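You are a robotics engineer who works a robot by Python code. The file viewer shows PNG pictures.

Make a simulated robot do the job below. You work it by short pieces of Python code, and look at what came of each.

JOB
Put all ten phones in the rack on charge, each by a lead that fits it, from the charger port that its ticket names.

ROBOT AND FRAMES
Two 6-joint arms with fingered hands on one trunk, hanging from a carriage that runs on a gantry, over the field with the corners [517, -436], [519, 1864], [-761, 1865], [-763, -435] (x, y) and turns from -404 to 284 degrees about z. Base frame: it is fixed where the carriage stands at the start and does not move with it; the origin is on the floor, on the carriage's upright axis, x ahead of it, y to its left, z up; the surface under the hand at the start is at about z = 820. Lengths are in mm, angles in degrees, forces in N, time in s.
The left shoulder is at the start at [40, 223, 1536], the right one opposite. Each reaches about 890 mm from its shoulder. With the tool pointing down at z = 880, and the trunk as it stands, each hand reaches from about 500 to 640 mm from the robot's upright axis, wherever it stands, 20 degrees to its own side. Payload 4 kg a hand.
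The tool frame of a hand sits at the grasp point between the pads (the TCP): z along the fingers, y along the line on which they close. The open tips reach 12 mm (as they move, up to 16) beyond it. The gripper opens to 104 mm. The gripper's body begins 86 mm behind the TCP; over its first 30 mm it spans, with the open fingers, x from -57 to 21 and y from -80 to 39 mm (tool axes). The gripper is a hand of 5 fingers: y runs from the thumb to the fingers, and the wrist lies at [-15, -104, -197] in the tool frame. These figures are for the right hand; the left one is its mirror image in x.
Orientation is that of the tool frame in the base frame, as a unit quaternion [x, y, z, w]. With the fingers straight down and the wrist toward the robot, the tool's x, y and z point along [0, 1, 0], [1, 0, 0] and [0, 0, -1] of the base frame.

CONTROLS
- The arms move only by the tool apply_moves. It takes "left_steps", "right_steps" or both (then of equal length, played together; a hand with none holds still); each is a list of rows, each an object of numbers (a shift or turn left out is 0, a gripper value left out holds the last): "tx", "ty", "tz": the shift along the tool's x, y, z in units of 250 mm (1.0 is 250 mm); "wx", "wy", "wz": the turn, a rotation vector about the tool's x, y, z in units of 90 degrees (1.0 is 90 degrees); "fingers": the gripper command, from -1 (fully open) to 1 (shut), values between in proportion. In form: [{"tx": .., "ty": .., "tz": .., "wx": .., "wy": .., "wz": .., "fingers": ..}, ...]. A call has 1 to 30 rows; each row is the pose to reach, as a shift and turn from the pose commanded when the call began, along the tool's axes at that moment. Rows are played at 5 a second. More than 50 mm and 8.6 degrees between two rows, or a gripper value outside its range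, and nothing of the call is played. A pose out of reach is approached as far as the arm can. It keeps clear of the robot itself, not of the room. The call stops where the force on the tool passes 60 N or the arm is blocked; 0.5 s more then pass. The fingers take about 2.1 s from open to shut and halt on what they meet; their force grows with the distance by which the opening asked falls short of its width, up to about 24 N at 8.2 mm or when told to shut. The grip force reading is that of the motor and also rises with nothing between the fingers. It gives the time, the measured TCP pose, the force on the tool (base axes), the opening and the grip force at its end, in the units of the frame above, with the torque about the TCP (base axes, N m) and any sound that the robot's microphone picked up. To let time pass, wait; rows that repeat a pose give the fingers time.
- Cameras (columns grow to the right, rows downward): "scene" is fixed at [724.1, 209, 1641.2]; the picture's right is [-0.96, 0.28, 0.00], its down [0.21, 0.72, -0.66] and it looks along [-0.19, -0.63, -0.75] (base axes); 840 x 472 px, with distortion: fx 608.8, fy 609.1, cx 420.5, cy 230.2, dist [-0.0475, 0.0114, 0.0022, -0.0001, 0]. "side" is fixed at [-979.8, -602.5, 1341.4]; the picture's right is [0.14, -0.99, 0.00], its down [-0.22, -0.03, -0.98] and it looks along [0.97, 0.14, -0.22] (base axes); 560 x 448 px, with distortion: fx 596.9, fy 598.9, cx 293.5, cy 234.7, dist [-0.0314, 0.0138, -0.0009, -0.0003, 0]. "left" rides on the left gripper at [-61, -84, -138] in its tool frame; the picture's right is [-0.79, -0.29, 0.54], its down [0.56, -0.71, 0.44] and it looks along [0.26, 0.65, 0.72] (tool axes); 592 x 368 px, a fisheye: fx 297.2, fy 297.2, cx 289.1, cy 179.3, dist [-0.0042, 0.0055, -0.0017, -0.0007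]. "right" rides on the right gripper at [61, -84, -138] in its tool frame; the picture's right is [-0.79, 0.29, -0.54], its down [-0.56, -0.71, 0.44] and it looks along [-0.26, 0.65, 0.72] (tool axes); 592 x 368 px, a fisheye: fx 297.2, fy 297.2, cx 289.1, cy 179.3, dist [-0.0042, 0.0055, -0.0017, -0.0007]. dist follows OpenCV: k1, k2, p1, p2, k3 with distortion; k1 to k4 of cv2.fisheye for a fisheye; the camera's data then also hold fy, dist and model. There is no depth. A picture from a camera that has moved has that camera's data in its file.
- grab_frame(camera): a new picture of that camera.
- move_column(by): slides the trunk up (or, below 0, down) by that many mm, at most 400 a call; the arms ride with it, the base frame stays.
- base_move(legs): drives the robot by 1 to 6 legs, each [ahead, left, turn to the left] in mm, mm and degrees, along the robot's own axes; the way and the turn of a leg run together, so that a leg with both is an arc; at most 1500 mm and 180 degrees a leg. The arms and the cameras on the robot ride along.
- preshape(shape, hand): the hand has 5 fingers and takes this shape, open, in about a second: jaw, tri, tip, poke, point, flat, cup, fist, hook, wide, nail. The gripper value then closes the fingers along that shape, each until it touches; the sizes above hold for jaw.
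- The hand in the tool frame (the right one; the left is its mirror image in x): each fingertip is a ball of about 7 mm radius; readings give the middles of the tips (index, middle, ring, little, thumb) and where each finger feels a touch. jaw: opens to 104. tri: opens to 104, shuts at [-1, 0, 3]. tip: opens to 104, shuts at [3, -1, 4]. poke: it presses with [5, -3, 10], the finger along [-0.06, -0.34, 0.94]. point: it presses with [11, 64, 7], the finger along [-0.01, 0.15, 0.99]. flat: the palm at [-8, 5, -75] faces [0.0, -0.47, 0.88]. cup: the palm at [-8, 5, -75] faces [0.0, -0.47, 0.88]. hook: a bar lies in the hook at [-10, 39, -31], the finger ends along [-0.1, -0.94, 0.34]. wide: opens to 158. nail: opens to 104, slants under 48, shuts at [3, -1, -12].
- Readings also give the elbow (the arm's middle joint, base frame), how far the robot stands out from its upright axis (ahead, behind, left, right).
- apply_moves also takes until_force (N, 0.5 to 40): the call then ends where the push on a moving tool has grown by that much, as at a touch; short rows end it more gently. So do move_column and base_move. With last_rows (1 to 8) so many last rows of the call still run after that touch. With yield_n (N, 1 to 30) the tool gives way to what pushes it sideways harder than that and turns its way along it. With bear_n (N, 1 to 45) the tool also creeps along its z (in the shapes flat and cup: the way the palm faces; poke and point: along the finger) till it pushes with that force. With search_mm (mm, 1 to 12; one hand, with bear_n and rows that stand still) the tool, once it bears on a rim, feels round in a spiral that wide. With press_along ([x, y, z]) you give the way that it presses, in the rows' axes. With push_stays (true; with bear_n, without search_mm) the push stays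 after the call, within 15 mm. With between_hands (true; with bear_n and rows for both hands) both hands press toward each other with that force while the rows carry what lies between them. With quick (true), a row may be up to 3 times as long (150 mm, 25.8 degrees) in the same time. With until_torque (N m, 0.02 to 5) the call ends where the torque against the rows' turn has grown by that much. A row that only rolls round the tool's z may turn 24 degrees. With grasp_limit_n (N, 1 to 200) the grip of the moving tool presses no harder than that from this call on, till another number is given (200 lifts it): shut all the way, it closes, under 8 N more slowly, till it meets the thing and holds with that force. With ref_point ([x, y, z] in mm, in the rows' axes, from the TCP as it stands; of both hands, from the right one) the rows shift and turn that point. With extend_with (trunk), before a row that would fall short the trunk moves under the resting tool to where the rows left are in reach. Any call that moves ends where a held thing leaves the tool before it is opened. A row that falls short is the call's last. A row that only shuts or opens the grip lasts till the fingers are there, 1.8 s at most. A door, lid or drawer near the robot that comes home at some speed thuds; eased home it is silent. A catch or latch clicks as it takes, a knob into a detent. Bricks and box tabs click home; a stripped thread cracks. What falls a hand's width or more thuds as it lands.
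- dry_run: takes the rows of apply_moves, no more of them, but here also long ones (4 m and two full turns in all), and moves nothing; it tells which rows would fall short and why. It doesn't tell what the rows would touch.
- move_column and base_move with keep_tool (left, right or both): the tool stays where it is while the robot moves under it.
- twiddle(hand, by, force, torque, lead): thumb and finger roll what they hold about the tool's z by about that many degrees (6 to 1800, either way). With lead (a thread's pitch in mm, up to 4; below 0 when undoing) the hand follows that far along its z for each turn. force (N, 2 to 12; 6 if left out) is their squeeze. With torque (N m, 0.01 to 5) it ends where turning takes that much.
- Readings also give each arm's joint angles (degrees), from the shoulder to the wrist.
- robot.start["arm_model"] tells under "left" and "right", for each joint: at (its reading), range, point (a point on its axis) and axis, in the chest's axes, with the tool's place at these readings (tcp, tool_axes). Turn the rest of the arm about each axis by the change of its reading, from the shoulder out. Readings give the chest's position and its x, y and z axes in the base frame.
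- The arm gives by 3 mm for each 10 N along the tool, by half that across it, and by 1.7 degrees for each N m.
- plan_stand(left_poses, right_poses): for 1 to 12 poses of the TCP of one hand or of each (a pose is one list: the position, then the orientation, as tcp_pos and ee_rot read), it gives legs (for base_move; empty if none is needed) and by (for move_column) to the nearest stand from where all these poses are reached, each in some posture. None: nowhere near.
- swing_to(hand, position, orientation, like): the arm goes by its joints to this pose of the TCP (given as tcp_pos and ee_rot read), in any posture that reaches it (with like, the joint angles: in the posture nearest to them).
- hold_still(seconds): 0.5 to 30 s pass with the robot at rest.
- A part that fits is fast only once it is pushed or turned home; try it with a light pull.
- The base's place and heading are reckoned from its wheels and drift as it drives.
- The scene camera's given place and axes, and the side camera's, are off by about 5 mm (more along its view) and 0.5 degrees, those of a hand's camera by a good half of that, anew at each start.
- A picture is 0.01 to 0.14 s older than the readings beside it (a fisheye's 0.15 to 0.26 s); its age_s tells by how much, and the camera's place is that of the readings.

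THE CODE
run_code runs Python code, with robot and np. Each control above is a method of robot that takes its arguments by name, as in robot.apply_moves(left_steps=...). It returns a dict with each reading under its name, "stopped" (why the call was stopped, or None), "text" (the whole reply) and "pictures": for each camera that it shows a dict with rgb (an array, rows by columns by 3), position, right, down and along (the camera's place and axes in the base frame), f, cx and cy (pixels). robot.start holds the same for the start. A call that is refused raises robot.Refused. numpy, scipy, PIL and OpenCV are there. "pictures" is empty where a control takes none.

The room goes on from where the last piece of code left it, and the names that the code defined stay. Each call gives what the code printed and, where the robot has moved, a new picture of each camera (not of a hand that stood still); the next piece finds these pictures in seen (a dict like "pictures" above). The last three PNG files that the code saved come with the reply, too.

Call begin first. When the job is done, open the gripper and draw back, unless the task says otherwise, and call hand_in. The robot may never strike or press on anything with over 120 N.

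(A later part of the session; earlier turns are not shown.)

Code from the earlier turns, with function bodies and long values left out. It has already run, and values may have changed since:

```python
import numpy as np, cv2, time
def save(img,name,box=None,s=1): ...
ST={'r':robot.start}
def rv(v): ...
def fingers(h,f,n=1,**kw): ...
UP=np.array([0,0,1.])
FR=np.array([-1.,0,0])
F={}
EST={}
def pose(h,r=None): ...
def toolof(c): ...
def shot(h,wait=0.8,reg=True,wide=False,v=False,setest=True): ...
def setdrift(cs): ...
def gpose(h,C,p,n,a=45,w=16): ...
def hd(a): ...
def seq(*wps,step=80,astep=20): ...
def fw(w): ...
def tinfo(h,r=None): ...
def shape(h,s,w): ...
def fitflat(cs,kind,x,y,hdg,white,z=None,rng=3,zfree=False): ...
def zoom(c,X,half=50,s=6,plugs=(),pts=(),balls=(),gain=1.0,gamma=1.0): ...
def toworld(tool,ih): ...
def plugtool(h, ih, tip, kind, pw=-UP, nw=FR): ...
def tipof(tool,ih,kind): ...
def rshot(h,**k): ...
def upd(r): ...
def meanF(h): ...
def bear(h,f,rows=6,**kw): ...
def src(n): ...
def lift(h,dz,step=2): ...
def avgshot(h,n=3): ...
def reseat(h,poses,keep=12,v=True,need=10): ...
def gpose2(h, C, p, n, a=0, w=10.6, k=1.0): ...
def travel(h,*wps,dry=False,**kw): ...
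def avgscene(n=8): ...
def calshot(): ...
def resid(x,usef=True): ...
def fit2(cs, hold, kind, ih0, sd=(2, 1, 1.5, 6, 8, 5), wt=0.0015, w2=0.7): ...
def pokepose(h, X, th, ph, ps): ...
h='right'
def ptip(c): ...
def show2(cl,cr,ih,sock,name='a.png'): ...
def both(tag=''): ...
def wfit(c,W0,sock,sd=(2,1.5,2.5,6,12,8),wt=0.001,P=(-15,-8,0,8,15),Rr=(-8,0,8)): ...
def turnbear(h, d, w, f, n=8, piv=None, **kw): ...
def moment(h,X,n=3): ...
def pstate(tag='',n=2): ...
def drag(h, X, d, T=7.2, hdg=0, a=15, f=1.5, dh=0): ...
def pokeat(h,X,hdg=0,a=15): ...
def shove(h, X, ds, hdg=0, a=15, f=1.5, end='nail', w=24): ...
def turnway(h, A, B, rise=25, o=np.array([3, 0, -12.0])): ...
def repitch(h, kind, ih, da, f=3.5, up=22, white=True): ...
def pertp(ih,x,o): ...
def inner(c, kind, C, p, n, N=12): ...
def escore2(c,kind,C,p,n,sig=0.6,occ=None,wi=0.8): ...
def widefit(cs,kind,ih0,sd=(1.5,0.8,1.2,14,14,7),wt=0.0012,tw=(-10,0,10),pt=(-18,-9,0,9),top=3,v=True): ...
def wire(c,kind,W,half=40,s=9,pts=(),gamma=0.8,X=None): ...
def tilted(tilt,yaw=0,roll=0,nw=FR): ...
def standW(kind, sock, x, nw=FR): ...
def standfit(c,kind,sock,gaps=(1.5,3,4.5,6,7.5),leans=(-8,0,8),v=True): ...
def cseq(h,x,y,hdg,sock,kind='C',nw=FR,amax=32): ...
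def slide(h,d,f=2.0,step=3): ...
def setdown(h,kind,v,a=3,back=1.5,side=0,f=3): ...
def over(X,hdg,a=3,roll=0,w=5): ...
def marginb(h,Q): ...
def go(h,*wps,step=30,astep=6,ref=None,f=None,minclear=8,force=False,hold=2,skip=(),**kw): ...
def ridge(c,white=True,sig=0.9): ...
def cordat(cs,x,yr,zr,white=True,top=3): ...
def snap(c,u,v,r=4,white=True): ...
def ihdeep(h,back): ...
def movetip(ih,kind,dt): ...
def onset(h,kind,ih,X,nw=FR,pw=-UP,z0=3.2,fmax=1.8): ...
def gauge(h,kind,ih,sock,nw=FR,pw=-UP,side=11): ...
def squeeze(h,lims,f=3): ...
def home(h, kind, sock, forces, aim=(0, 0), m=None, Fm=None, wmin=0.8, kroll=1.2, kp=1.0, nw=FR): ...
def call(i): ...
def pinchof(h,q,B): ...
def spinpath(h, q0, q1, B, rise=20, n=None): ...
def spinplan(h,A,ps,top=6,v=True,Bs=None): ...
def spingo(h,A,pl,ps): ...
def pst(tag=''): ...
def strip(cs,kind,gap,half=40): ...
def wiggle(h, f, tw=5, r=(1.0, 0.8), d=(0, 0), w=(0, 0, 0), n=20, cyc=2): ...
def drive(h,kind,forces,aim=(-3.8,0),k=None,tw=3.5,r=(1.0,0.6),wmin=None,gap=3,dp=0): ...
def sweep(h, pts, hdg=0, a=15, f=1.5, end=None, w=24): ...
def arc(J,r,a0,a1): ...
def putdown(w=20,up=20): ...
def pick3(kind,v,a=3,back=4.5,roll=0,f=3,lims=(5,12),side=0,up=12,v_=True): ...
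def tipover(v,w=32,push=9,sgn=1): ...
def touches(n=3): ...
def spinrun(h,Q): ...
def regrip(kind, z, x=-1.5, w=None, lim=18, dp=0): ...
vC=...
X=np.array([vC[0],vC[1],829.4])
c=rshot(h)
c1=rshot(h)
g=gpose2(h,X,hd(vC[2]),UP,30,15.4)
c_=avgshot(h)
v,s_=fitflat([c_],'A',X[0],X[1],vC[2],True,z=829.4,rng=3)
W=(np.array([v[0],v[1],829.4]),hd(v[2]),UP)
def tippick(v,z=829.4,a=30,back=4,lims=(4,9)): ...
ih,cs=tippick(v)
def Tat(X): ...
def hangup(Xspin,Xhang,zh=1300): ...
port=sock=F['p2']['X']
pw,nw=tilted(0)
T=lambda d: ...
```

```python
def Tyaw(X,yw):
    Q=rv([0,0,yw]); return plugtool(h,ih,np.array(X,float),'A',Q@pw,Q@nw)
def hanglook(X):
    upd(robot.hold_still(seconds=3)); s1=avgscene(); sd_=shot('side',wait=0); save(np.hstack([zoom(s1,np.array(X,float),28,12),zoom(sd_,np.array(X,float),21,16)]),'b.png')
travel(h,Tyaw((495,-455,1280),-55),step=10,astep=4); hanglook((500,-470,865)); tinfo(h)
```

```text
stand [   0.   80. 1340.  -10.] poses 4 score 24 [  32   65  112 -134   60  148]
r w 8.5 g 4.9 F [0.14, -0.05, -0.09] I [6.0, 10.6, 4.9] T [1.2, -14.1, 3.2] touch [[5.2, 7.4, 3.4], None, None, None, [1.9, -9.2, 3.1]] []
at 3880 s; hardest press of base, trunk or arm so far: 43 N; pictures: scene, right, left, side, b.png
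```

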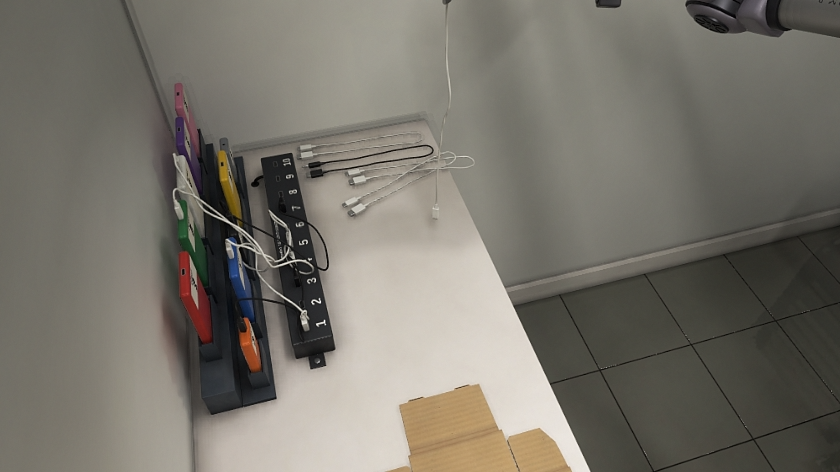

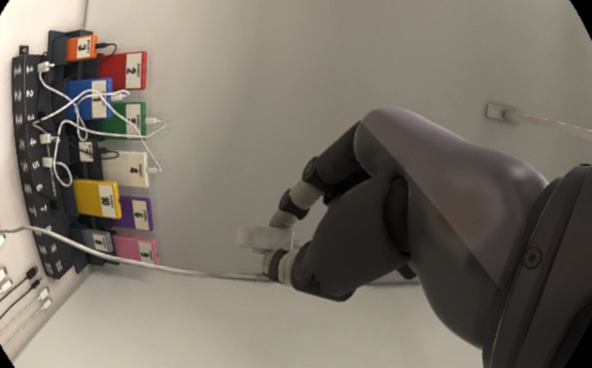

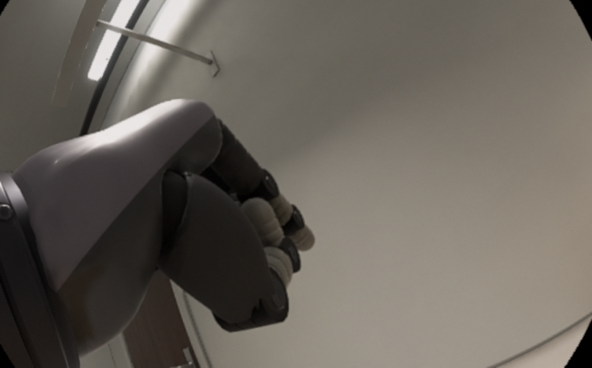

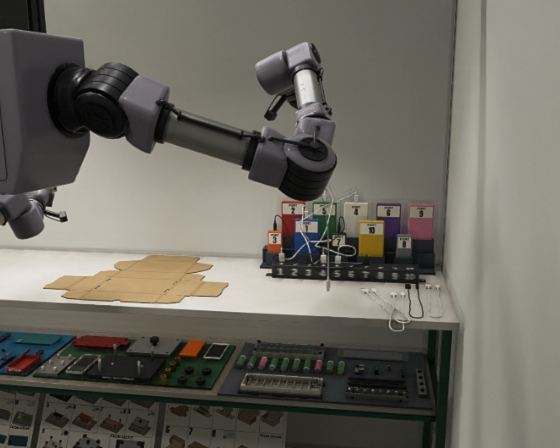

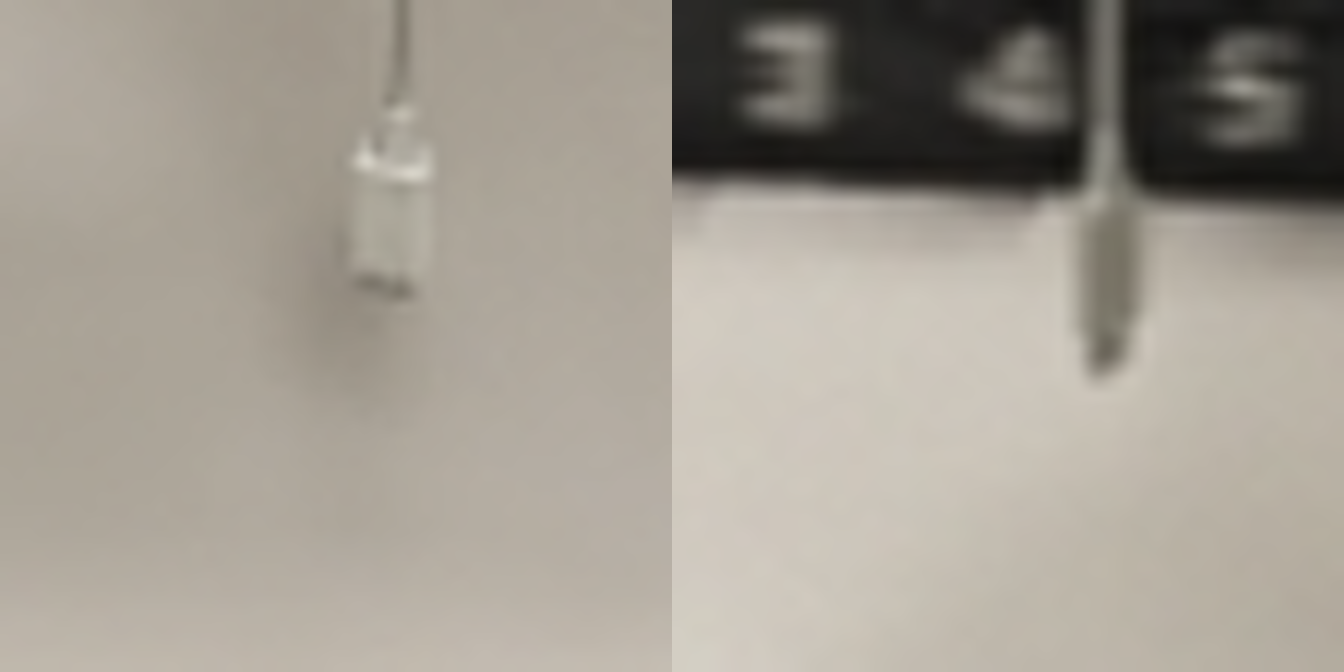

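```python
travel(h,Tat((490,-465,1280)),step=10,astep=4); upd(robot.hold_still(seconds=2))
ws=[Tat((492,-464,1258)),Tat((515,-452,1232)),Tat((565,-425,1180)),Tat((620,-370,1100)),Tat((640,-320,1010)),T([-80,10,80])]
travel(h,*ws,step=10)
ps=seq(T([-80,10,80]),T([-35,0,3]),T([0,0,0]),T([0,0,-9]),gpose(h,port+[-60,0,85],-UP,FR,50,15.4),gpose(h,port+[0,0,32],-UP,FR,50,15.4)); reseat(h,ps,keep=18,need=18); EST[h]=None
c_=rshot(h,wide=True); print(c_['n'])
if c_['n']>=5: setdrift([c_])
go(h,T([-45,0,25]),T([-28,0,6]),step=10,minclear=-10); c1=avgshot(h); s1=avgscene(); print(c1['n'],*touches(2))
ih_=widefit([c1],'A',ih,sd=(1,0.8,1,7,6,5),pt=(-5,5),tw=(-6,0,6)); print(ih_)
save(np.hstack([zoom(s1,port+[-10,0,10],50,6,pts=[port],gamma=0.55),wire(c1,'A',toworld(toolof(c1),ih),60,5,[port],0.55),wire(c1,'A',toworld(toolof(c1),ih_),60,5,[port],0.55)]),'a.png')
```

```text
stand None poses 4 score 35 [ 41  57  70 -67  80  64]
  stand None poses 10 score 15 [ 48  21  17 -82  68  12]
reseat 31 [ 150.   30. 1340.  -10.] way 14 [  8  30  75 -74  58  34] [  34   22   40 -100   68   40]
11
drift yaw -0.05 at work [ 0.44  1.22 -0.  ]
4 [4.8 6.8 3.8] [ 0.9 -8.   2.9] 8.6 [[5.6, 11.0, 4.8], [-0.8, -13.5, 3.1]]
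 wide [(0.271, [0.4, -0.0, 0.1, -6.7, -0.8, -0.7]), (0.265, [0.5, -0.3, 0.7, -9.1, 4.3, -0.8])]
(array([ 5.67, -1.82,  6.39]), array([ 0.84, -0.24,  0.49]), array([ 0.45, -0.19, -0.87]))
at 3906 s; hardest press of base, trunk or arm so far: 43 N; pictures: scene, right, left, side, a.png
```

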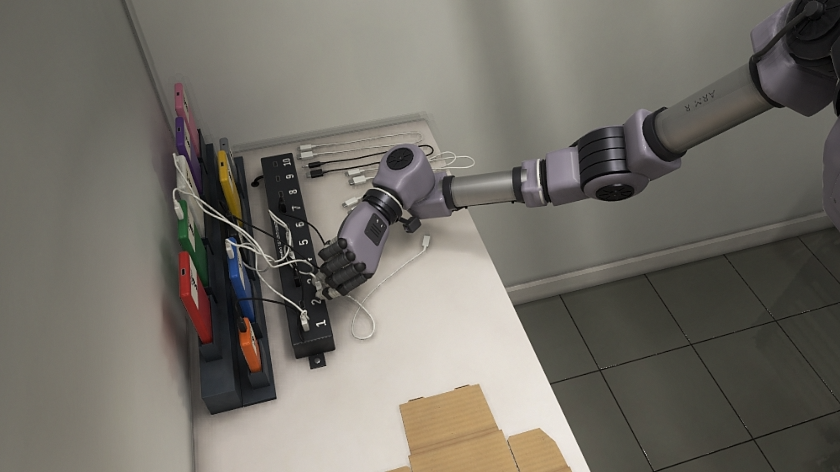

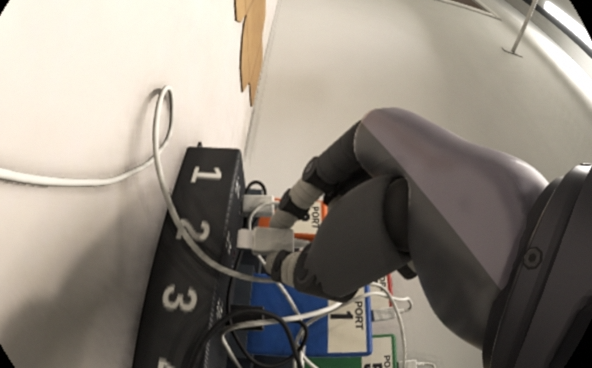

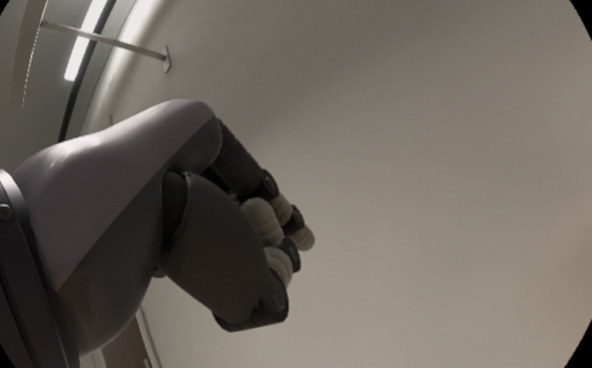

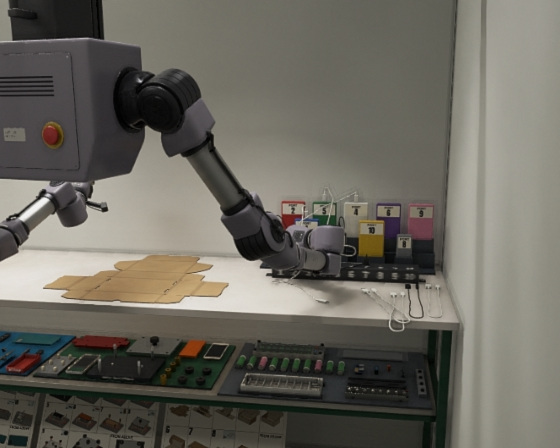

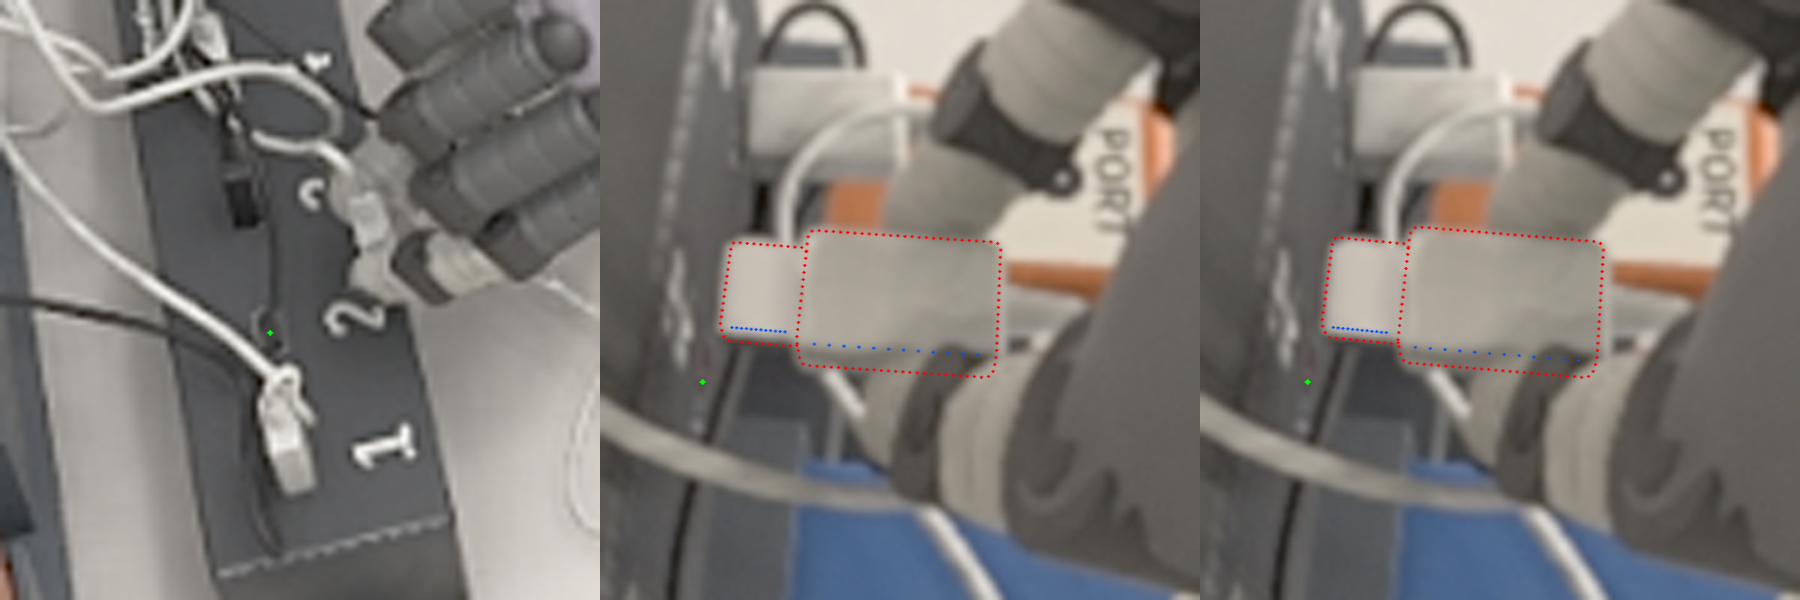

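```python
for n in ['land2','wiggle','pst','plugtool','tipof','go','tilted','drive','regrip','rootgo','toppush','release','turnbear','shiftbear','bear','squeeze','movetip']:
    print(src(n)); print()
```

```text
#196 def land2(h,kind,ih,sock,nw=FR,off=(0,0,0),pw=-UP,z0=2.8,fmax=2.3,zmin=-3.2,tol=0.3):
    c,e,es=align3(h,kind,ih,sock+np.array(off,float)+[0,0,z0],nw,pw,tol); F0=meanF(h); z=e[2]+z0; log=[]; tot=0
    for i in range(7):
        by=-(z+0.2) if i==0 else -0.9; col(h,by); tot+=by; c=rshot(h,wait=0.7); e=tipof(toolof(c),ih,kind)-sock; Fm=meanF(h)-F0; z=e[2]; log.append((np.round(e,1).tolist(),np.round(Fm,1).tolist()))
        if Fm[2]>fmax or z<zmin: break
    d=z+(Fm[2]-2.5)/1.4; print(' land',np.round(off,1)[:2],len(es),log,'d',round(d,1)); return c,e,d,tot


#341 def wiggle(h,f,tw=5,r=(1.0,0.8),d=(0,0),w=(0,0,0),n=20,cyc=2):
    # bear down while twisting about the plug and circling a little; ends at the shift d and turn w
    p,R=pose(h); t_=np.array(ST['r'][h+'_fingertips']); o=(t_[0]+t_[4])/2+R.T@np.array([3.,0,0]); rows=[]
    for k in range(1,n+4):
        s_=min(1,k/n); a=2*np.pi*cyc*s_; env=min(1,4*s_,4*(1-s_)); s2=min(1,3*s_)
        t=R.T@np.array([d[0]*s2+env*r[0]*np.cos(a*1.5),d[1]*s2+env*r[1]*np.sin(a*1.5),0.])/250; w_=R.T@(np.array(w,float)*s2+[0,0,tw*np.sin(a)])/90
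        rows.append(dict(tx=float(t[0]),ty=float(t[1]),tz=float(t[2]),wx=float(w_[0]),wy=float(w_[1]),wz=float(w_[2])))
    r=upd(robot.apply_moves(**{h+'_steps':rows},bear_n=f,press_along=dn(h),ref_point=[float(x) for x in o])); EST[h]=None; return r


#340 def pst(tag=''):
    upd(robot.hold_still(seconds=0.7)); Fm=meanF(h); c=rshot(h,wait=0); t=np.array(c['tips'])-sock; m=t.mean(0); d=(t[0]-t[1])*(1 if h=='right' else -1)
    yw,rl=np.degrees(np.arctan2(d[0],d[1])),np.degrees(np.arctan2(d[2],d[1])); pit=np.degrees(np.arcsin(-pose(h)[1][2,2]))
    print(tag,'pinch',np.round(m,1),'F',np.round(Fm,1),'yaw %.1f roll %.1f pitch %.0f'%(yw,rl,pit),'w',ST['r'][h+'_grip_width'],'n',c['n']); c.update(m=m,Fm=Fm,yw=yw,rl=rl,pit=pit); return c


#39 def plugtool(h,ih,tip,kind,pw=-UP,nw=FR):
    # tool pose that puts the held plug's tip end at tip, axis pw, face nw
    C,p,n=ih; M=np.stack([p,np.cross(n,p),n],1); pw=unit(pw); nw=unit(nw-pw*(pw@nw)); W_=np.stack([pw,np.cross(nw,pw),nw],1); R=W_@M.T
    return np.array(tip,float)-R@(C+p*(PL[kind]['L']/2+PL[kind]['l'])),R


#39 def tipof(tool,ih,kind): C,p,n=toworld(tool,ih); return C+p*(PL[kind]['L']/2+PL[kind]['l'])


#295 def go(h,*wps,step=30,astep=6,ref=None,f=None,minclear=8,force=False,hold=2,skip=(),**kw):
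    ps=path(h,*wps,step=step,astep=astep,ref=ref); o=check(h,ps,v=False,skip=skip)
    c0=clearance(h,*pose(h),qnow(h),Bnow(),skip)[0]
    if not force and (o['bad'] or o['clear'][0]<min(minclear,c0-0.5) or o['jump']>45): raise RuntimeError('path refused %s'%o)
    ps=ps+[ps[-1]]*hold
    r=play(h,ps,f,**kw); p,R=mpose(h)
    e=np.linalg.norm(p-ps[-1][0]); ea=np.linalg.norm(logR(R.T@ps[-1][1])); short=[l for l in r['text'].split('\n') if 'out of reach' in l]
    if short or (not r['stopped'] and (e>15 or ea>4)): EST[h]=None; raise RuntimeError('fell short by %.1f %.1f %s'%(e,ea,short))
    return r


#271 def tilted(tilt,yaw=0,roll=0,nw=FR):
    R=rv([0,0,yaw])@rv(np.cross(nw,UP)*tilt)@rv(-nw*roll); return R@(-UP),R@nw


#342 def drive(h,kind,forces,aim=(-3.8,0),k=None,tw=3.5,r=(1.0,0.6),wmin=None,gap=3,dp=0):
    cs=[]; n0=len(HEARD); k=k or pst('go'); wmin=wmin or {'A':5,'C':1.0,'O':0.5}[kind]
    for f_ in forces:
        d=np.clip((np.array(aim)-k['m'][:2])*0.8,-2,2)+[-0.2*(f_-k['Fm'][2]),0]; rl=np.clip(1.5*np.sign(k['Fm'][1])*max(abs(k['Fm'][1])-0.6,0),-3,3)
        wiggle(h,f_,tw,r,d,(rl,dp,0),n=14,cyc=1.5 if False else 2); k=pst(str(f_)); cs.append(k)
        if len(HEARD)>n0: break
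        if ST['r'][h+'_grip_width']<wmin or k['Fm'][2]<f_-4: print(' slipping?'); break
    strip(cs,kind,gap); return len(HEARD)>n0 and 'snap' in HEARD[-1][1]


#384 def regrip(kind,z,x=-1.5,w=None,lim=18,dp=0):
    # the plug stands in its socket: open, move the pinch to (x,0,z) over the socket, shut
    turnbear(h,(1.0,0),(0,0,0),1.2,n=6); W=PL[kind]['W']; upd(robot.apply_moves(**{h+'_steps':[{'fingers':fw(w or W+5)}]*4})); EST[h]=None
    for i in range(2):
        c=rshot(h); m=np.mean(c['tips'],0); p,R=pose(h); Q=rv([0,dp*(i==0),0]); X=sock+[x,0,z]; go(h,(X+Q@(p-m),Q@R),step=3,astep=3,minclear=-14)
    for l_ in (6,lim): upd(robot.apply_moves(**{h+'_steps':[{'fingers':1.0}]*5},grasp_limit_n=l_)); EST[h]=None
    k=pst('regrip'); print(ST['r'].get(h+'_touch')); return k


#122 def rootgo(h,kind,sock,gap,nw=FR,a=55,off=(0,0,0),w=20,upto=14):
    X=sock+[0,0,gap+PL[kind]['L']+9.5]+np.array(off); zt=unit(-nw+[0,0,-0.6])
    if SHAPE[h]!='tip':
        g=gpose(h,X,-UP,nw,a,5); go(h,(g[0]+nw*80+[0,0,50],g[1]),minclear=-8); shape(h,'tip',w)
    else: fingers(h,fw(w),2)
    g=gpose(h,X,-UP,nw,a,5)
    go(h,(g[0]-zt*50,g[1]),minclear=-3); c0=rshot(h); r=go(h,(g[0]-zt*upto,g[1]),step=5,minclear=-3,until_force=3); c=rshot(h)
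    if r['stopped']: print('touched on the way',rest(r))
    return [c0,c]


#88 def toppush(h,kind,sock,gap,nw=FR,a=55,forces=(5,10,14,17,20),lim=8,off=(0,0,0)):
    # the tips close round the cord just above the plug and bear on its rear shoulders
    W=PL[kind]['W']; top=gap+PL[kind]['L']; o=gframe(h,5)[0]
    g=gpose(h,sock+[0,0,top+9.5]+np.array(off),-UP,nw,a,5)
    go(h,g,step=5,astep=4,ref=o,minclear=-6); c=rshot(h); go(h,g,minclear=-6)
    fingers(h,1.0,4,grasp_limit_n=lim); c0=rshot(h); tinfo(h); print('  tips',np.mean(c0['tips'],0)-sock,c0['n'])
    ok=pushnull(h,forces); c1=rshot(h); print('  tips',np.mean(c1['tips'],0)-sock,'snap',ok)
    for c in (c0,c1): c['W']=seated(kind,sock,0)
    return ok,[c0,c1]


#93 def release(h,w=22,up=3.5,back=45,lift=25):
    EST[h]=None; p,R=pose(h); go(h,(p+[0,0,up],R),step=1.5,minclear=-14)
    for k in range(3):
        fingers(h,fw(w),3); t=np.array(ST['r'][h+'_fingertips'])
        if t[0,1]-t[4,1]>w+10.5: break
    else: tinfo(h); raise RuntimeError('fingers did not open')
    tinfo(h); p,R=pose(h); d=unit([R[0,2],R[1,2],0])
    r=go(h,(p-d*22+[0,0,5],R),step=4,minclear=-14,until_force=4)
    if r['stopped']: raise RuntimeError('caught on the way back')
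    go(h,(p-d*back+[0,0,lift],R),step=8,minclear=-14)


#233 def turnbear(h,d,w,f,n=8,piv=None,**kw):
    # shift by d and turn by w (base axes, degrees) about the pinch, while bearing down with f
    p,R=pose(h); t_=np.array(ST['r'][h+'_fingertips']); o=(t_[0]+t_[4])/2 if piv is None else R.T@(piv-p); rows=[]
    for k in range(n):
        s_=min(1,(k+1)/(n/2)); t=R.T@np.array([d[0],d[1],0.])*s_/250; w_=R.T@np.array(w,float)*s_/90
        rows.append(dict(tx=float(t[0]),ty=float(t[1]),tz=float(t[2]),wx=float(w_[0]),wy=float(w_[1]),wz=float(w_[2])))
    r=upd(robot.apply_moves(**{h+'_steps':rows},bear_n=f,press_along=dn(h),ref_point=[float(x) for x in o],**kw)); EST[h]=None; return r


#124 def shiftbear(h,d,f,n=8,**kw):
    R=pose(h)[1]; rows=[]
    for k in range(n):
        t=R.T@np.array([d[0],d[1],0.])*min(1,(k+1)/(n/2))/250; rows.append(dict(tx=float(t[0]),ty=float(t[1]),tz=float(t[2])))
    r=upd(robot.apply_moves(**{h+'_steps':rows},bear_n=f,press_along=dn(h),**kw)); EST[h]=None; return r


#106 def bear(h,f,rows=6,**kw):
    r=upd(robot.apply_moves(**{h+'_steps':[{}]*rows},bear_n=f,press_along=dn(h),**kw)); EST[h]=None; return r


#309 def squeeze(h,lims,f=3):
    for lim in lims:
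        upd(robot.apply_moves(**{h+'_steps':[{'fingers':1.0}]*6},grasp_limit_n=lim,bear_n=f,press_along=dn(h))); EST[h]=None


#307 def movetip(ih,kind,dt):
    C,p,n=ih; tp=ST['r'][h+'_fingertips']; m=(np.array(tp[0])+np.array(tp[4]))/2; o=C+p*((m-C)@p); Lt=PL[kind]['L']/2+PL[kind]['l']
    t=C+p*Lt+dt; p2=unit(t-o); return t-p2*Lt,p2,unit(n-p2*(p2@n))
at 3906 s; hardest press of base, trunk or arm so far: 43 N; pictures: none, as the robot has not moved
```

```python
for n in ['align3','widefit','standfit','gauge','pick3','nailpick','locate2','tippick','putdown','hangup','hanglook','Tat','Tyaw','flatat','travel','reseat','ready','fitflat','shove','strip','wire','zoom','rshot']:
    print(src(n)); print()
```

```text
t(h); print('roll',roll,'f',f,'down',t[0] is not None,t[4] is not None,'|',*touches()); return ih0,[c1,c2,c3]


#61 def nailpick(h,kind,v,a=22,back=1.5,side=0,lim=5,bear=3,lift=22):
    p_=hd(v[2]); g=gpose(h,np.array([v[0],v[1],828.3])-back*p_+side*np.cross(UP,p_),p_,UP,a,PL[kind]['W'])
    go(h,(g[0]+[0,0,22],g[1]),minclear=-2); go(h,(g[0]+[0,0,11],g[1]),minclear=-2); c=shot(h)
    go(h,(g[0]+[0,0,10],g[1]),minclear=-2)
    quiet(go,h,(g[0]+[0,0,-5],g[1]),step=1.5,until_force=2.5,minclear=-9); EST[h]=None
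    upd(robot.apply_moves(**{h+'_steps':[{}]*5},bear_n=bear,press_along=dn(h))); c2=tshot(h); print(' tips',c2['tips'],c2['n'])
    if np.mean(c2['tips'],0)[2]>830.6: print('NOT DOWN'); return [c2]
    upd(robot.apply_moves(**{h+'_steps':[{'fingers':1.0}]*3},bear_n=bear,press_along=dn(h),grasp_limit_n=lim)); EST[h]=None
    c3=tshot(h); p,R=pose(h); go(h,(p+[0,0,lift],R),step=5,minclear=-9); c4=tshot(h)
    return [c2,c3,c4]


#169 def locate2(h,kind,x,y,hdg,white,a=3,rng=6,extra=(),flip=0):
    g=gpose2(h,(x,y,828),hd(hdg+flip),UP,a,PL[kind]['W']); go(h,(g[0]-22*hd(hdg+flip)+[0,0,38],g[1]),minclear=0); c=rshot(h)
    if c['n']<2: EST[h]=toolof(c)
    v,sc=fitflat([c]+list(extra),kind,x,y,hdg,white,rng=rng); print('flat',v,round(sc,3),'n',c['n']); c['W']=(kind,np.array([v[0],v[1],TZ+PL[kind]['T']/2]),hd(v[2]),UP)
    return v,c


#398 def tippick(v,z=829.4,a=30,back=4,lims=(4,9)):
    p_=hd(v[2]); X=np.array([v[0],v[1],z]); g=gpose2(h,X-back*p_,p_,UP,a,15.4,k=0)
    go(h,(g[0]+[0,0,20],g[1]),minclear=-4); c=rshot(h); go(h,(g[0]+[0,0,8],g[1]),minclear=-8); c=rshot(h)
    r=go(h,(g[0]+[0,0,0.3],g[1]),step=2,minclear=-14,until_force=2); c1=rshot(h); print(np.round(c1['tips']-X,1).tolist(),meanF(h),ST['r'].get(h+'_touch'))
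    if np.mean(c1['tips'],0)[2]>z+2.2: return None,[c1]
    for l_ in lims: upd(robot.apply_moves(**{h+'_steps':[{'fingers':1.0}]*6},grasp_limit_n=l_)); EST[h]=None
    c2=rshot(h); vv,s_=fitflat([c2],'A',*v,True,z=z,rng=1.5); p,R=toolof(c2); ih0=(R.T@(np.array([vv[0],vv[1],z])-p),R.T@hd(vv[2]),R.T@UP)
    lift(h,15,4); c3=avgshot(h); print(*touches()); return ih0,[c1,c2,c3]


#359 def putdown(w=20,up=20):
    bear(h,2,10); c1=rshot(h)
    if np.mean(c1['tips'],0)[2]>833: bear(h,2,10); c1=rshot(h)
    if np.mean(c1['tips'],0)[2]>833: raise RuntimeError('not down %s'%c1['tips'])
    upd(robot.apply_moves(**{h+'_steps':[{'fingers':fw(w)}]*4})); EST[h]=None; lift(h,up,4); return np.mean(c1['tips'],0)


#399 def hangup(Xspin,Xhang,zh=1300):
    p_,R_=pose(h); A_=(np.array(Xspin,float),R_); travel(h,(p_+[-25,0,50],R_),A_,minclear=-14); A_=pose(h)
    ps=seq(Tat((Xspin[0]-10,Xspin[1],1080)),Tat((Xspin[0],Xspin[1],zh)),Tat((*Xhang,zh)),Tat((Xhang[0]+60,Xhang[1],zh-90))); pl=spinplan(h,A_,ps)
    if pl is None or pl[0]<8: raise RuntimeError('no spin')
    spingo(h,A_,pl,ps); go(h,Tat((Xspin[0],Xspin[1],zh)),Tat((*Xhang,zh)),step=12); upd(robot.hold_still(seconds=4)); s1=avgscene(); sd_=shot('side',wait=0); tinfo(h); X=np.array([*Xhang,850.])
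    save(np.hstack([zoom(s1,X,50,7),zoom(sd_,X,35,10)]),'b.png')


#400 def hanglook(X):
    upd(robot.hold_still(seconds=3)); s1=avgscene(); sd_=shot('side',wait=0); save(np.hstack([zoom(s1,np.array(X,float),28,12),zoom(sd_,np.array(X,float),21,16)]),'b.png')


#399 def Tat(X): return plugtool(h,ih,np.array(X,float),'A',pw,nw)


#400 def Tyaw(X,yw):
    Q=rv([0,0,yw]); return plugtool(h,ih,np.array(X,float),'A',Q@pw,Q@nw)


None

#157 def travel(h,*wps,dry=False,**kw):
    steps,q,B=plan(h,seq(pose(h),*wps,step=60,astep=15),qnow(h),Bnow())
    if not dry: run(h,steps,**kw)
    return steps


#139 def reseat(h,poses,keep=12,v=True,need=10):
    q0=qnow(h); ps=[pose(h)]+list(poses); cur=stands(h,ps[1:],Bnow()[None],[q0],v=False)
    if cur and cur[0][0]>=keep and Bnow()[0]<208 and np.abs(cur[0][5]-q0).max()<45: print('stay',round(cur[0][0])); return
    out=[o for o in stands(h,ps,GRID[h],[q0],v=False) if o[0]>=need]; B0=Bnow(); out.sort(key=lambda o:-(min(o[0],28)-np.linalg.norm(o[1][:3]-B0[:3])/80-abs(o[1][3]-B0[3])/10))
    for o in out[:60]:
        res=[(track(h,o[1],tf),tf) for tf in ((False,) if B0[0]>206 else (True,False))]; (m,q),tf=max(res,key=lambda r:r[0][0])
        if m>=min(8,marginb(h,q0[None])[0]-1) and np.abs(q-o[5]).max()<5:
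            print('reseat',round(o[0]),o[1],'way',round(m),np.round(o[5][JI]).astype(int),np.round(o[6][JI]).astype(int))
            goto_base(o[1][0],o[1][1],o[1][3],o[1][2],tf,keep_tool=h); return
    raise RuntimeError('no stand to slide to (%d)'%len(out))


#68 def ready(h,poses,**k):
    B,q=choose(h,poses,**k); moved=np.abs(B-Bnow()).max()>=6; transit(h,B,q); go(h,poses[0]); c=shot(h,wide=moved,v=moved)
    if moved and c['n']>=5: setdrift([c])
    return c


#29 def fitflat(cs,kind,x,y,hdg,white,z=None,rng=3,zfree=False):
    z=TZ+PL[kind]['T']/2 if z is None else z
    def f(v,sig): return -sum(escore(c,kind,(v[0],v[1],z+(v[3] if zfree else 0)),hd(v[2])+(UP*np.tan(np.radians(v[4])) if zfree else 0),UP,sig,white) for c in cs)/len(cs)
    G=[(x+dx,y+dy,hdg+da)+((0,0) if zfree else ()) for dx in np.arange(-rng,rng+.1,1.5) for dy in np.arange(-rng,rng+.1,1.5) for da in (-6,0,6)]
    v=np.array(min(G,key=lambda v:f(v,1.2)),float); st=np.array([1,1,3,1.5,4])[:len(v)]
    for sig in (1.2,0.6):
        s=minimize(f,v,args=(sig,),method='Nelder-Mead',options=dict(initial_simplex=np.vstack([v,v+np.diag(st)]),xatol=0.05,fatol=1e-4)); v=s.x; st=st/2
    return v,-s.fun


#259 def shove(h,X,ds,hdg=0,a=15,f=1.5,end='nail',w=24):
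    # one fingertip down on the table at X, then along the shifts ds
    if SHAPE[h]!='poke': upd(robot.preshape(shape='poke',hand=h)); SHAPE[h]='poke'; fingers(h,1.0,2)
    g=pokeat(h,[X[0],X[1],TZ+8.0],hdg,a)
    go(h,(g[0]+[0,0,35],g[1]),minclear=-2); c=rshot(h); go(h,(g[0]+[0,0,11],g[1]),minclear=-2); c=rshot(h); go(h,(g[0]+[0,0,3],g[1]),step=3,minclear=-6)
    bear(h,f,10); c1=rshot(h); print(' on',np.round(ptip(c1),1),meanF(h),c1['n'])
    for d in ds:
        R=pose(h)[1]; n=min(28,max(3,int(np.linalg.norm(d)/4))); rows=[]
        for k in list(range(1,n+1))+[n,n]:
            t=R.T@np.array([d[0],d[1],0.])*k/n/250; rows.append(dict(tx=float(t[0]),ty=float(t[1]),tz=float(t[2])))
        upd(robot.apply_moves(**{h+'_steps':rows},bear_n=f,press_along=dn(h))); EST[h]=None
    c2=rshot(h); print(' at',np.round(ptip(c2),1),meanF(h)); lift(h,12,4); lift(h,33,11)
    if end: shape(h,end,w)
    return [c1,c2]


#340 def strip(cs,kind,gap,half=40):
    save(np.hstack([wire(k,kind,seated(kind,sock,gap)[1:],half,max(3,min(8,1700//(2*half*len(cs)))),[sock],0.65) for k in cs]),'a.png')


#270 def wire(c,kind,W,half=40,s=9,pts=(),gamma=0.8,X=None):
    X=W[0] if X is None else X; im=zoom(c,X,half,s,[(kind,*W)],pts,gamma=gamma); u,v=np.round(proj(c,X)).astype(int)
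    for q in inner(c,kind,*W)[0]: cv2.circle(im,tuple(np.round(((q-[u-half,v-half]+.5)*s-.5)*16).astype(int).tolist()),14,(0,80,255),-1,cv2.LINE_AA,4)
    return im


#29 def zoom(c,X,half=50,s=6,plugs=(),pts=(),balls=(),gain=1.0,gamma=1.0):
    u,v=np.round(proj(c,X)).astype(int); im=cv2.copyMakeBorder(c['rgb'],600,600,600,600,cv2.BORDER_CONSTANT)[v-half+600:v+half+600,u-half+600:u+half+600]
    if gamma!=1 or gain!=1: im=np.clip(255*gain*(im/255.)**gamma,0,255).astype(np.uint8)
    im=cv2.resize(im,None,fx=s,fy=s,interpolation=cv2.INTER_CUBIC); T2=lambda q:tuple(np.round(((q-[u-half,v-half]+.5)*s-.5)*16).astype(int).tolist()); T=lambda P_:T2(proj(c,P_))
    for pl in plugs:
        for q in outline(c,*pl)[0]: cv2.circle(im,T2(q),14,(255,0,0),-1,cv2.LINE_AA,4)
    for P_ in pts: cv2.circle(im,T(P_),36,(0,255,0),-1,cv2.LINE_AA,4)
    for P_ in balls: cv2.circle(im,T(P_),int(16*s*7*c['f']/np.linalg.norm(P_-c['position'])),(0,200,255),1,cv2.LINE_AA,4)
    return im


#80 def rshot(h,**k):
    c=shot(h,**k)
    if c['n']<2:
        c2,n=register(c,wide=True)
        if n>=3: c=c2; c['n']=n
    if c['n']>=2: EST[h]=toolof(c)
    c['tips']=tipsw(h,c); c['ft']=ST['r'][h+'_fingertips']; return c
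at 3906 s; hardest press of base, trunk or arm so far: 43 N; pictures: none, as the robot has not moved
```

```python
for n in ['align3','widefit','standfit','gauge','pick3','gpose','gpose2','hover','over','touches','ihfrom','ihdeep']:
    print(src(n)); print()
```

```text
#196 def align3(h,kind,ih,tip,nw=FR,pw=-UP,tol=0.3,n=14):
    # the joints move in steps: retry about the mean until one landing is good
    c=rshot(h); go(h,plugtool(h,ih,tip,kind,pw,nw),step=4,minclear=-14); es=[]; bias=[]; cmd=np.zeros(3)
    for i in range(n):
        c=rshot(h,wait=0.7); e=tipof(toolof(c),ih,kind)-tip; es.append(round(float(np.linalg.norm(e[:2])),1))
        if np.linalg.norm(e[:2])<tol*(1+i/14): break
        bias.append(e-cmd); new=-np.mean(bias[-4:],0)+np.array([0,0,rng_.uniform(-0.3,0.9)]); rel(h,new-cmd,n=1); cmd=new
    return c,e,es


#270 def widefit(cs,kind,ih0,sd=(1.5,0.8,1.2,14,14,7),wt=0.0012,tw=(-10,0,10),pt=(-18,-9,0,9),top=3,v=True):
    h=cs[0]['hand']; tp=ST['r'][h+'_fingertips']; occ=fingerocc(cs[0],h,tp); cts=[toolcam(c) for c in cs]; sd=np.array(sd,float)
    m=(np.array(tp[0])+np.array(tp[4]))/2; o=ih0[0]+ih0[1]*((m-ih0[0])@ih0[1])
    for c in cts: grads(c,1.2); grads(c,0.9); grads(c,0.6)
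    def f(x,sig): return -np.mean([escore2(c,kind,*pertp(ih0,x,o),sig,occ) for c in cts])+wt*np.sum((x/sd)**2)
    out=[]
    for p_ in pt:
        x=min([np.array([a,b,0,t,p_,r_],float) for a in (-1.5,0,1.5) for b in (-1,0,1) for t in tw for r_ in (-6,0,6)],key=lambda x:f(x,1.2)); st=np.array([.8,.6,.8,5,4,3.])
        for sig in (0.9,0.6):
            s_=minimize(f,x,args=(sig,),method='Nelder-Mead',options=dict(initial_simplex=np.vstack([x,x+np.diag(st)]),xatol=0.04,fatol=1e-5,maxfev=300)); x=s_.x; st=st*0.6
        out.append((s_.fun,x))
    out.sort(key=lambda t:t[0])
    if v: print(' wide',[(round(float(-a),3),np.round(x,1).tolist()) for a,x in out])
    return pertp(ih0,out[0][1],o)


#280 def standfit(c,kind,sock,gaps=(1.5,3,4.5,6,7.5),leans=(-8,0,8),v=True):
    h=c['hand']; occf=fingerocc(c,h,c['ft']); e_=sock+[-36 if kind=='A' else -4.5,0,0] if c['position'][2]<sock[2] else sock+[-2,0,0]
    u0=proj(c,e_+[0,0,0.8]); d=unit(proj(c,e_+[0,5,0.8])-proj(c,e_+[0,-5,0.8])); e=np.array([-d[1],d[0]]); e*=np.sign(e@(proj(c,sock+[0,0,14])-u0))
    occ=lambda pts:occf(pts)|((pts-u0)@e<0); sd=np.array([10,10,6,6,0.5,0.6])
    f=lambda x,sig:-escore2(c,kind,*standW(kind,sock,x),sig,occ)+0.002*np.sum(((x-[4,0,0,0,0,0])/sd)**2)
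    out=[]
    for l_ in leans:
        x=min([np.array([g,l_,ly,t,0,0.]) for g in gaps for ly in (-5,0,5) for t in (-6,0,6)],key=lambda x:f(x,0.9)); st=np.array([.8,4,3,4,.4,.4])
        for sig in (0.9,0.6):
            s_=minimize(f,x,args=(sig,),method='Nelder-Mead',options=dict(initial_simplex=np.vstack([x,x+np.diag(st)]),xatol=0.04,fatol=1e-5,maxfev=250)); x=s_.x; st=st*0.6
        out.append((s_.fun,x))
    out.sort(key=lambda t:t[0])
    if v: print(' stand gap,leanx,leany,twist',[(round(float(-a),3),np.round(x,1).tolist()) for a,x in out])
    c['W']=standW(kind,sock,out[0][1]); return out[0][1]


#307 def gauge(h,kind,ih,sock,nw=FR,pw=-UP,side=11):
    z,c=onset(h,kind,ih,sock+np.cross(nw,UP)*side*(1 if h=='right' else -1),nw,pw)
    if z is None: return ih
    t=tipof(toolof(c),ih,kind); r_=unit(t-c['position']); d=np.clip(-z/r_[2],-4,4)*r_; print(' tip is really off by',np.round(d,2),'ray',np.round(r_,2))
    return movetip(ih,kind,toolof(c)[1].T@d)


#359 def pick3(kind,v,a=3,back=4.5,roll=0,f=3,lims=(5,12),side=0,up=12,v_=True):
    p_=hd(v[2]); X=np.array([v[0],v[1],828.0])-back*p_+side*np.cross(UP,p_); g=gpose2(h,X,p_,UP,a,PL[kind]['W']); Q=rv(p_*roll*(1 if h=='right' else -1)); g=(X+Q@(g[0]-X),Q@g[1])
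    go(h,(g[0]+[0,0,22],g[1]),minclear=-2); go(h,(g[0]+[0,0,10],g[1]),minclear=-2); c=shot(h)
    go(h,(g[0]+[0,0,5],g[1]),step=3,minclear=-5,until_force=6); bear(h,f,10); c1=rshot(h); t=ST['r'][h+'_touch']
    if np.mean(c1['tips'],0)[2]>831: print('NOT DOWN',c1['tips'],t); return None,[c1]
    for lim in lims: upd(robot.apply_moves(**{h+'_steps':[{'fingers':1.0}]*6},bear_n=f,press_along=dn(h),grasp_limit_n=lim)); EST[h]=None
    c2=rshot(h)
    if ST['r'][h+'_grip_width']<0.8: print('NOTHING HELD'); return None,[c1,c2]
    vv,s_=fitflat([c2],kind,*v,None,rng=3); ih0=ihfrom(c2,kind,vv)
    lift(h,up,4); c3=rshot(h); print('roll',roll,'f',f,'down',t[0] is not None,t[4] is not None,'|',*touches()); return ih0,[c1,c2,c3]


#19 def gpose(h,C,p,n,a=45,w=16):
    p=unit(p); n=unit(np.array(n,float)-p*(p@np.array(n,float)))
    z=p*np.sin(np.radians(a))-n*np.cos(np.radians(a)); y=np.cross(p,n) if h=='right' else np.cross(n,p)
    o,G=gframe(h,w); R=frameYZ(y,z)@G.T
    return np.array(C,float)-R@o,R


#143 def gpose2(h,C,p,n,a=0,w=10.6,k=1.0):
    # as gpose, but (k=1) the tool's own z, not the line of the tips, sets the roll
    p=unit(p); n=unit(np.array(n,float)-p*(p@np.array(n,float)))
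    z=p*np.sin(np.radians(a))-n*np.cos(np.radians(a)); y=np.cross(p,n) if h=='right' else np.cross(n,p)
    I,T=tips(h,w); d=I-T; d[2]*=(1-k); yy=unit(d); zz=unit(np.array([0,0,1.])-yy*yy[2]); G=np.stack([np.cross(yy,zz),yy,zz],1); R=frameYZ(y,z)@G.T
    return np.array(C,float)-R@((I+T)/2),R


#68 def hover(h,x,y,hdg,a=22,w=15.4,dz=90):
    g=gpose(h,(x,y,828.3),hd(hdg),UP,a,w); return (g[0]-25*hd(hdg)+[0,0,dz],g[1]),g


#292 def over(X,hdg,a=3,roll=0,w=5):
    g=gpose2(h,X,hd(hdg),UP,a,w); Q=rv(hd(hdg)*roll*(1 if h=='right' else -1)); X=np.array(X,float); return X+Q@(g[0]-X),Q@g[1]


#372 def touches(n=3):
    T_=[];I_=[];W_=[];P_=[]
    for i in range(n):
        r=upd(robot.hold_still(seconds=0.5)); t=r.get(h+'_touch') or [None]*5; W_.append(r[h+'_grip_width']); P_.append(r[h+'_fingertips'])
        if t[0] is not None: I_.append(t[0])
        if t[4] is not None: T_.append(t[4])
    P_=np.mean(P_,0); return (np.round(np.mean(I_,0),1) if I_ else None),(np.round(np.mean(T_,0),1) if T_ else None),round(float(np.mean(W_)),1),np.round(P_[[0,4]],1).tolist()


#171 def ihfrom(c,kind,v):
    p,R=toolof(c); return R.T@(np.array([v[0],v[1],TZ+PL[kind]['T']/2])-p),R.T@hd(v[2]),R.T@UP


#305 def ihdeep(h,back):
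    C,p,n=IHC; m=np.array([1 if h=='right' else -1,1,1.]); return (C+p*back)*m,p*m,n*m
at 3906 s; hardest press of base, trunk or arm so far: 43 N; pictures: none, as the robot has not moved
```

```python
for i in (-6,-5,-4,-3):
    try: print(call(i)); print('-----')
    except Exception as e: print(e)
c=rshot(h); print(c['n'], np.round(tipof(toolof(c),ih,'A')-port,1))
save(zoom(c,port+[-10,0,10],80,6,[('A',*toworld(toolof(c),ih))],[port],gamma=0.7),'a.png')
```

```text
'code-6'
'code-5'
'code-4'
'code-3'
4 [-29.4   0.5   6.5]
at 3907 s; hardest press of base, trunk or arm so far: 43 N; pictures: scene, side, a.png
```

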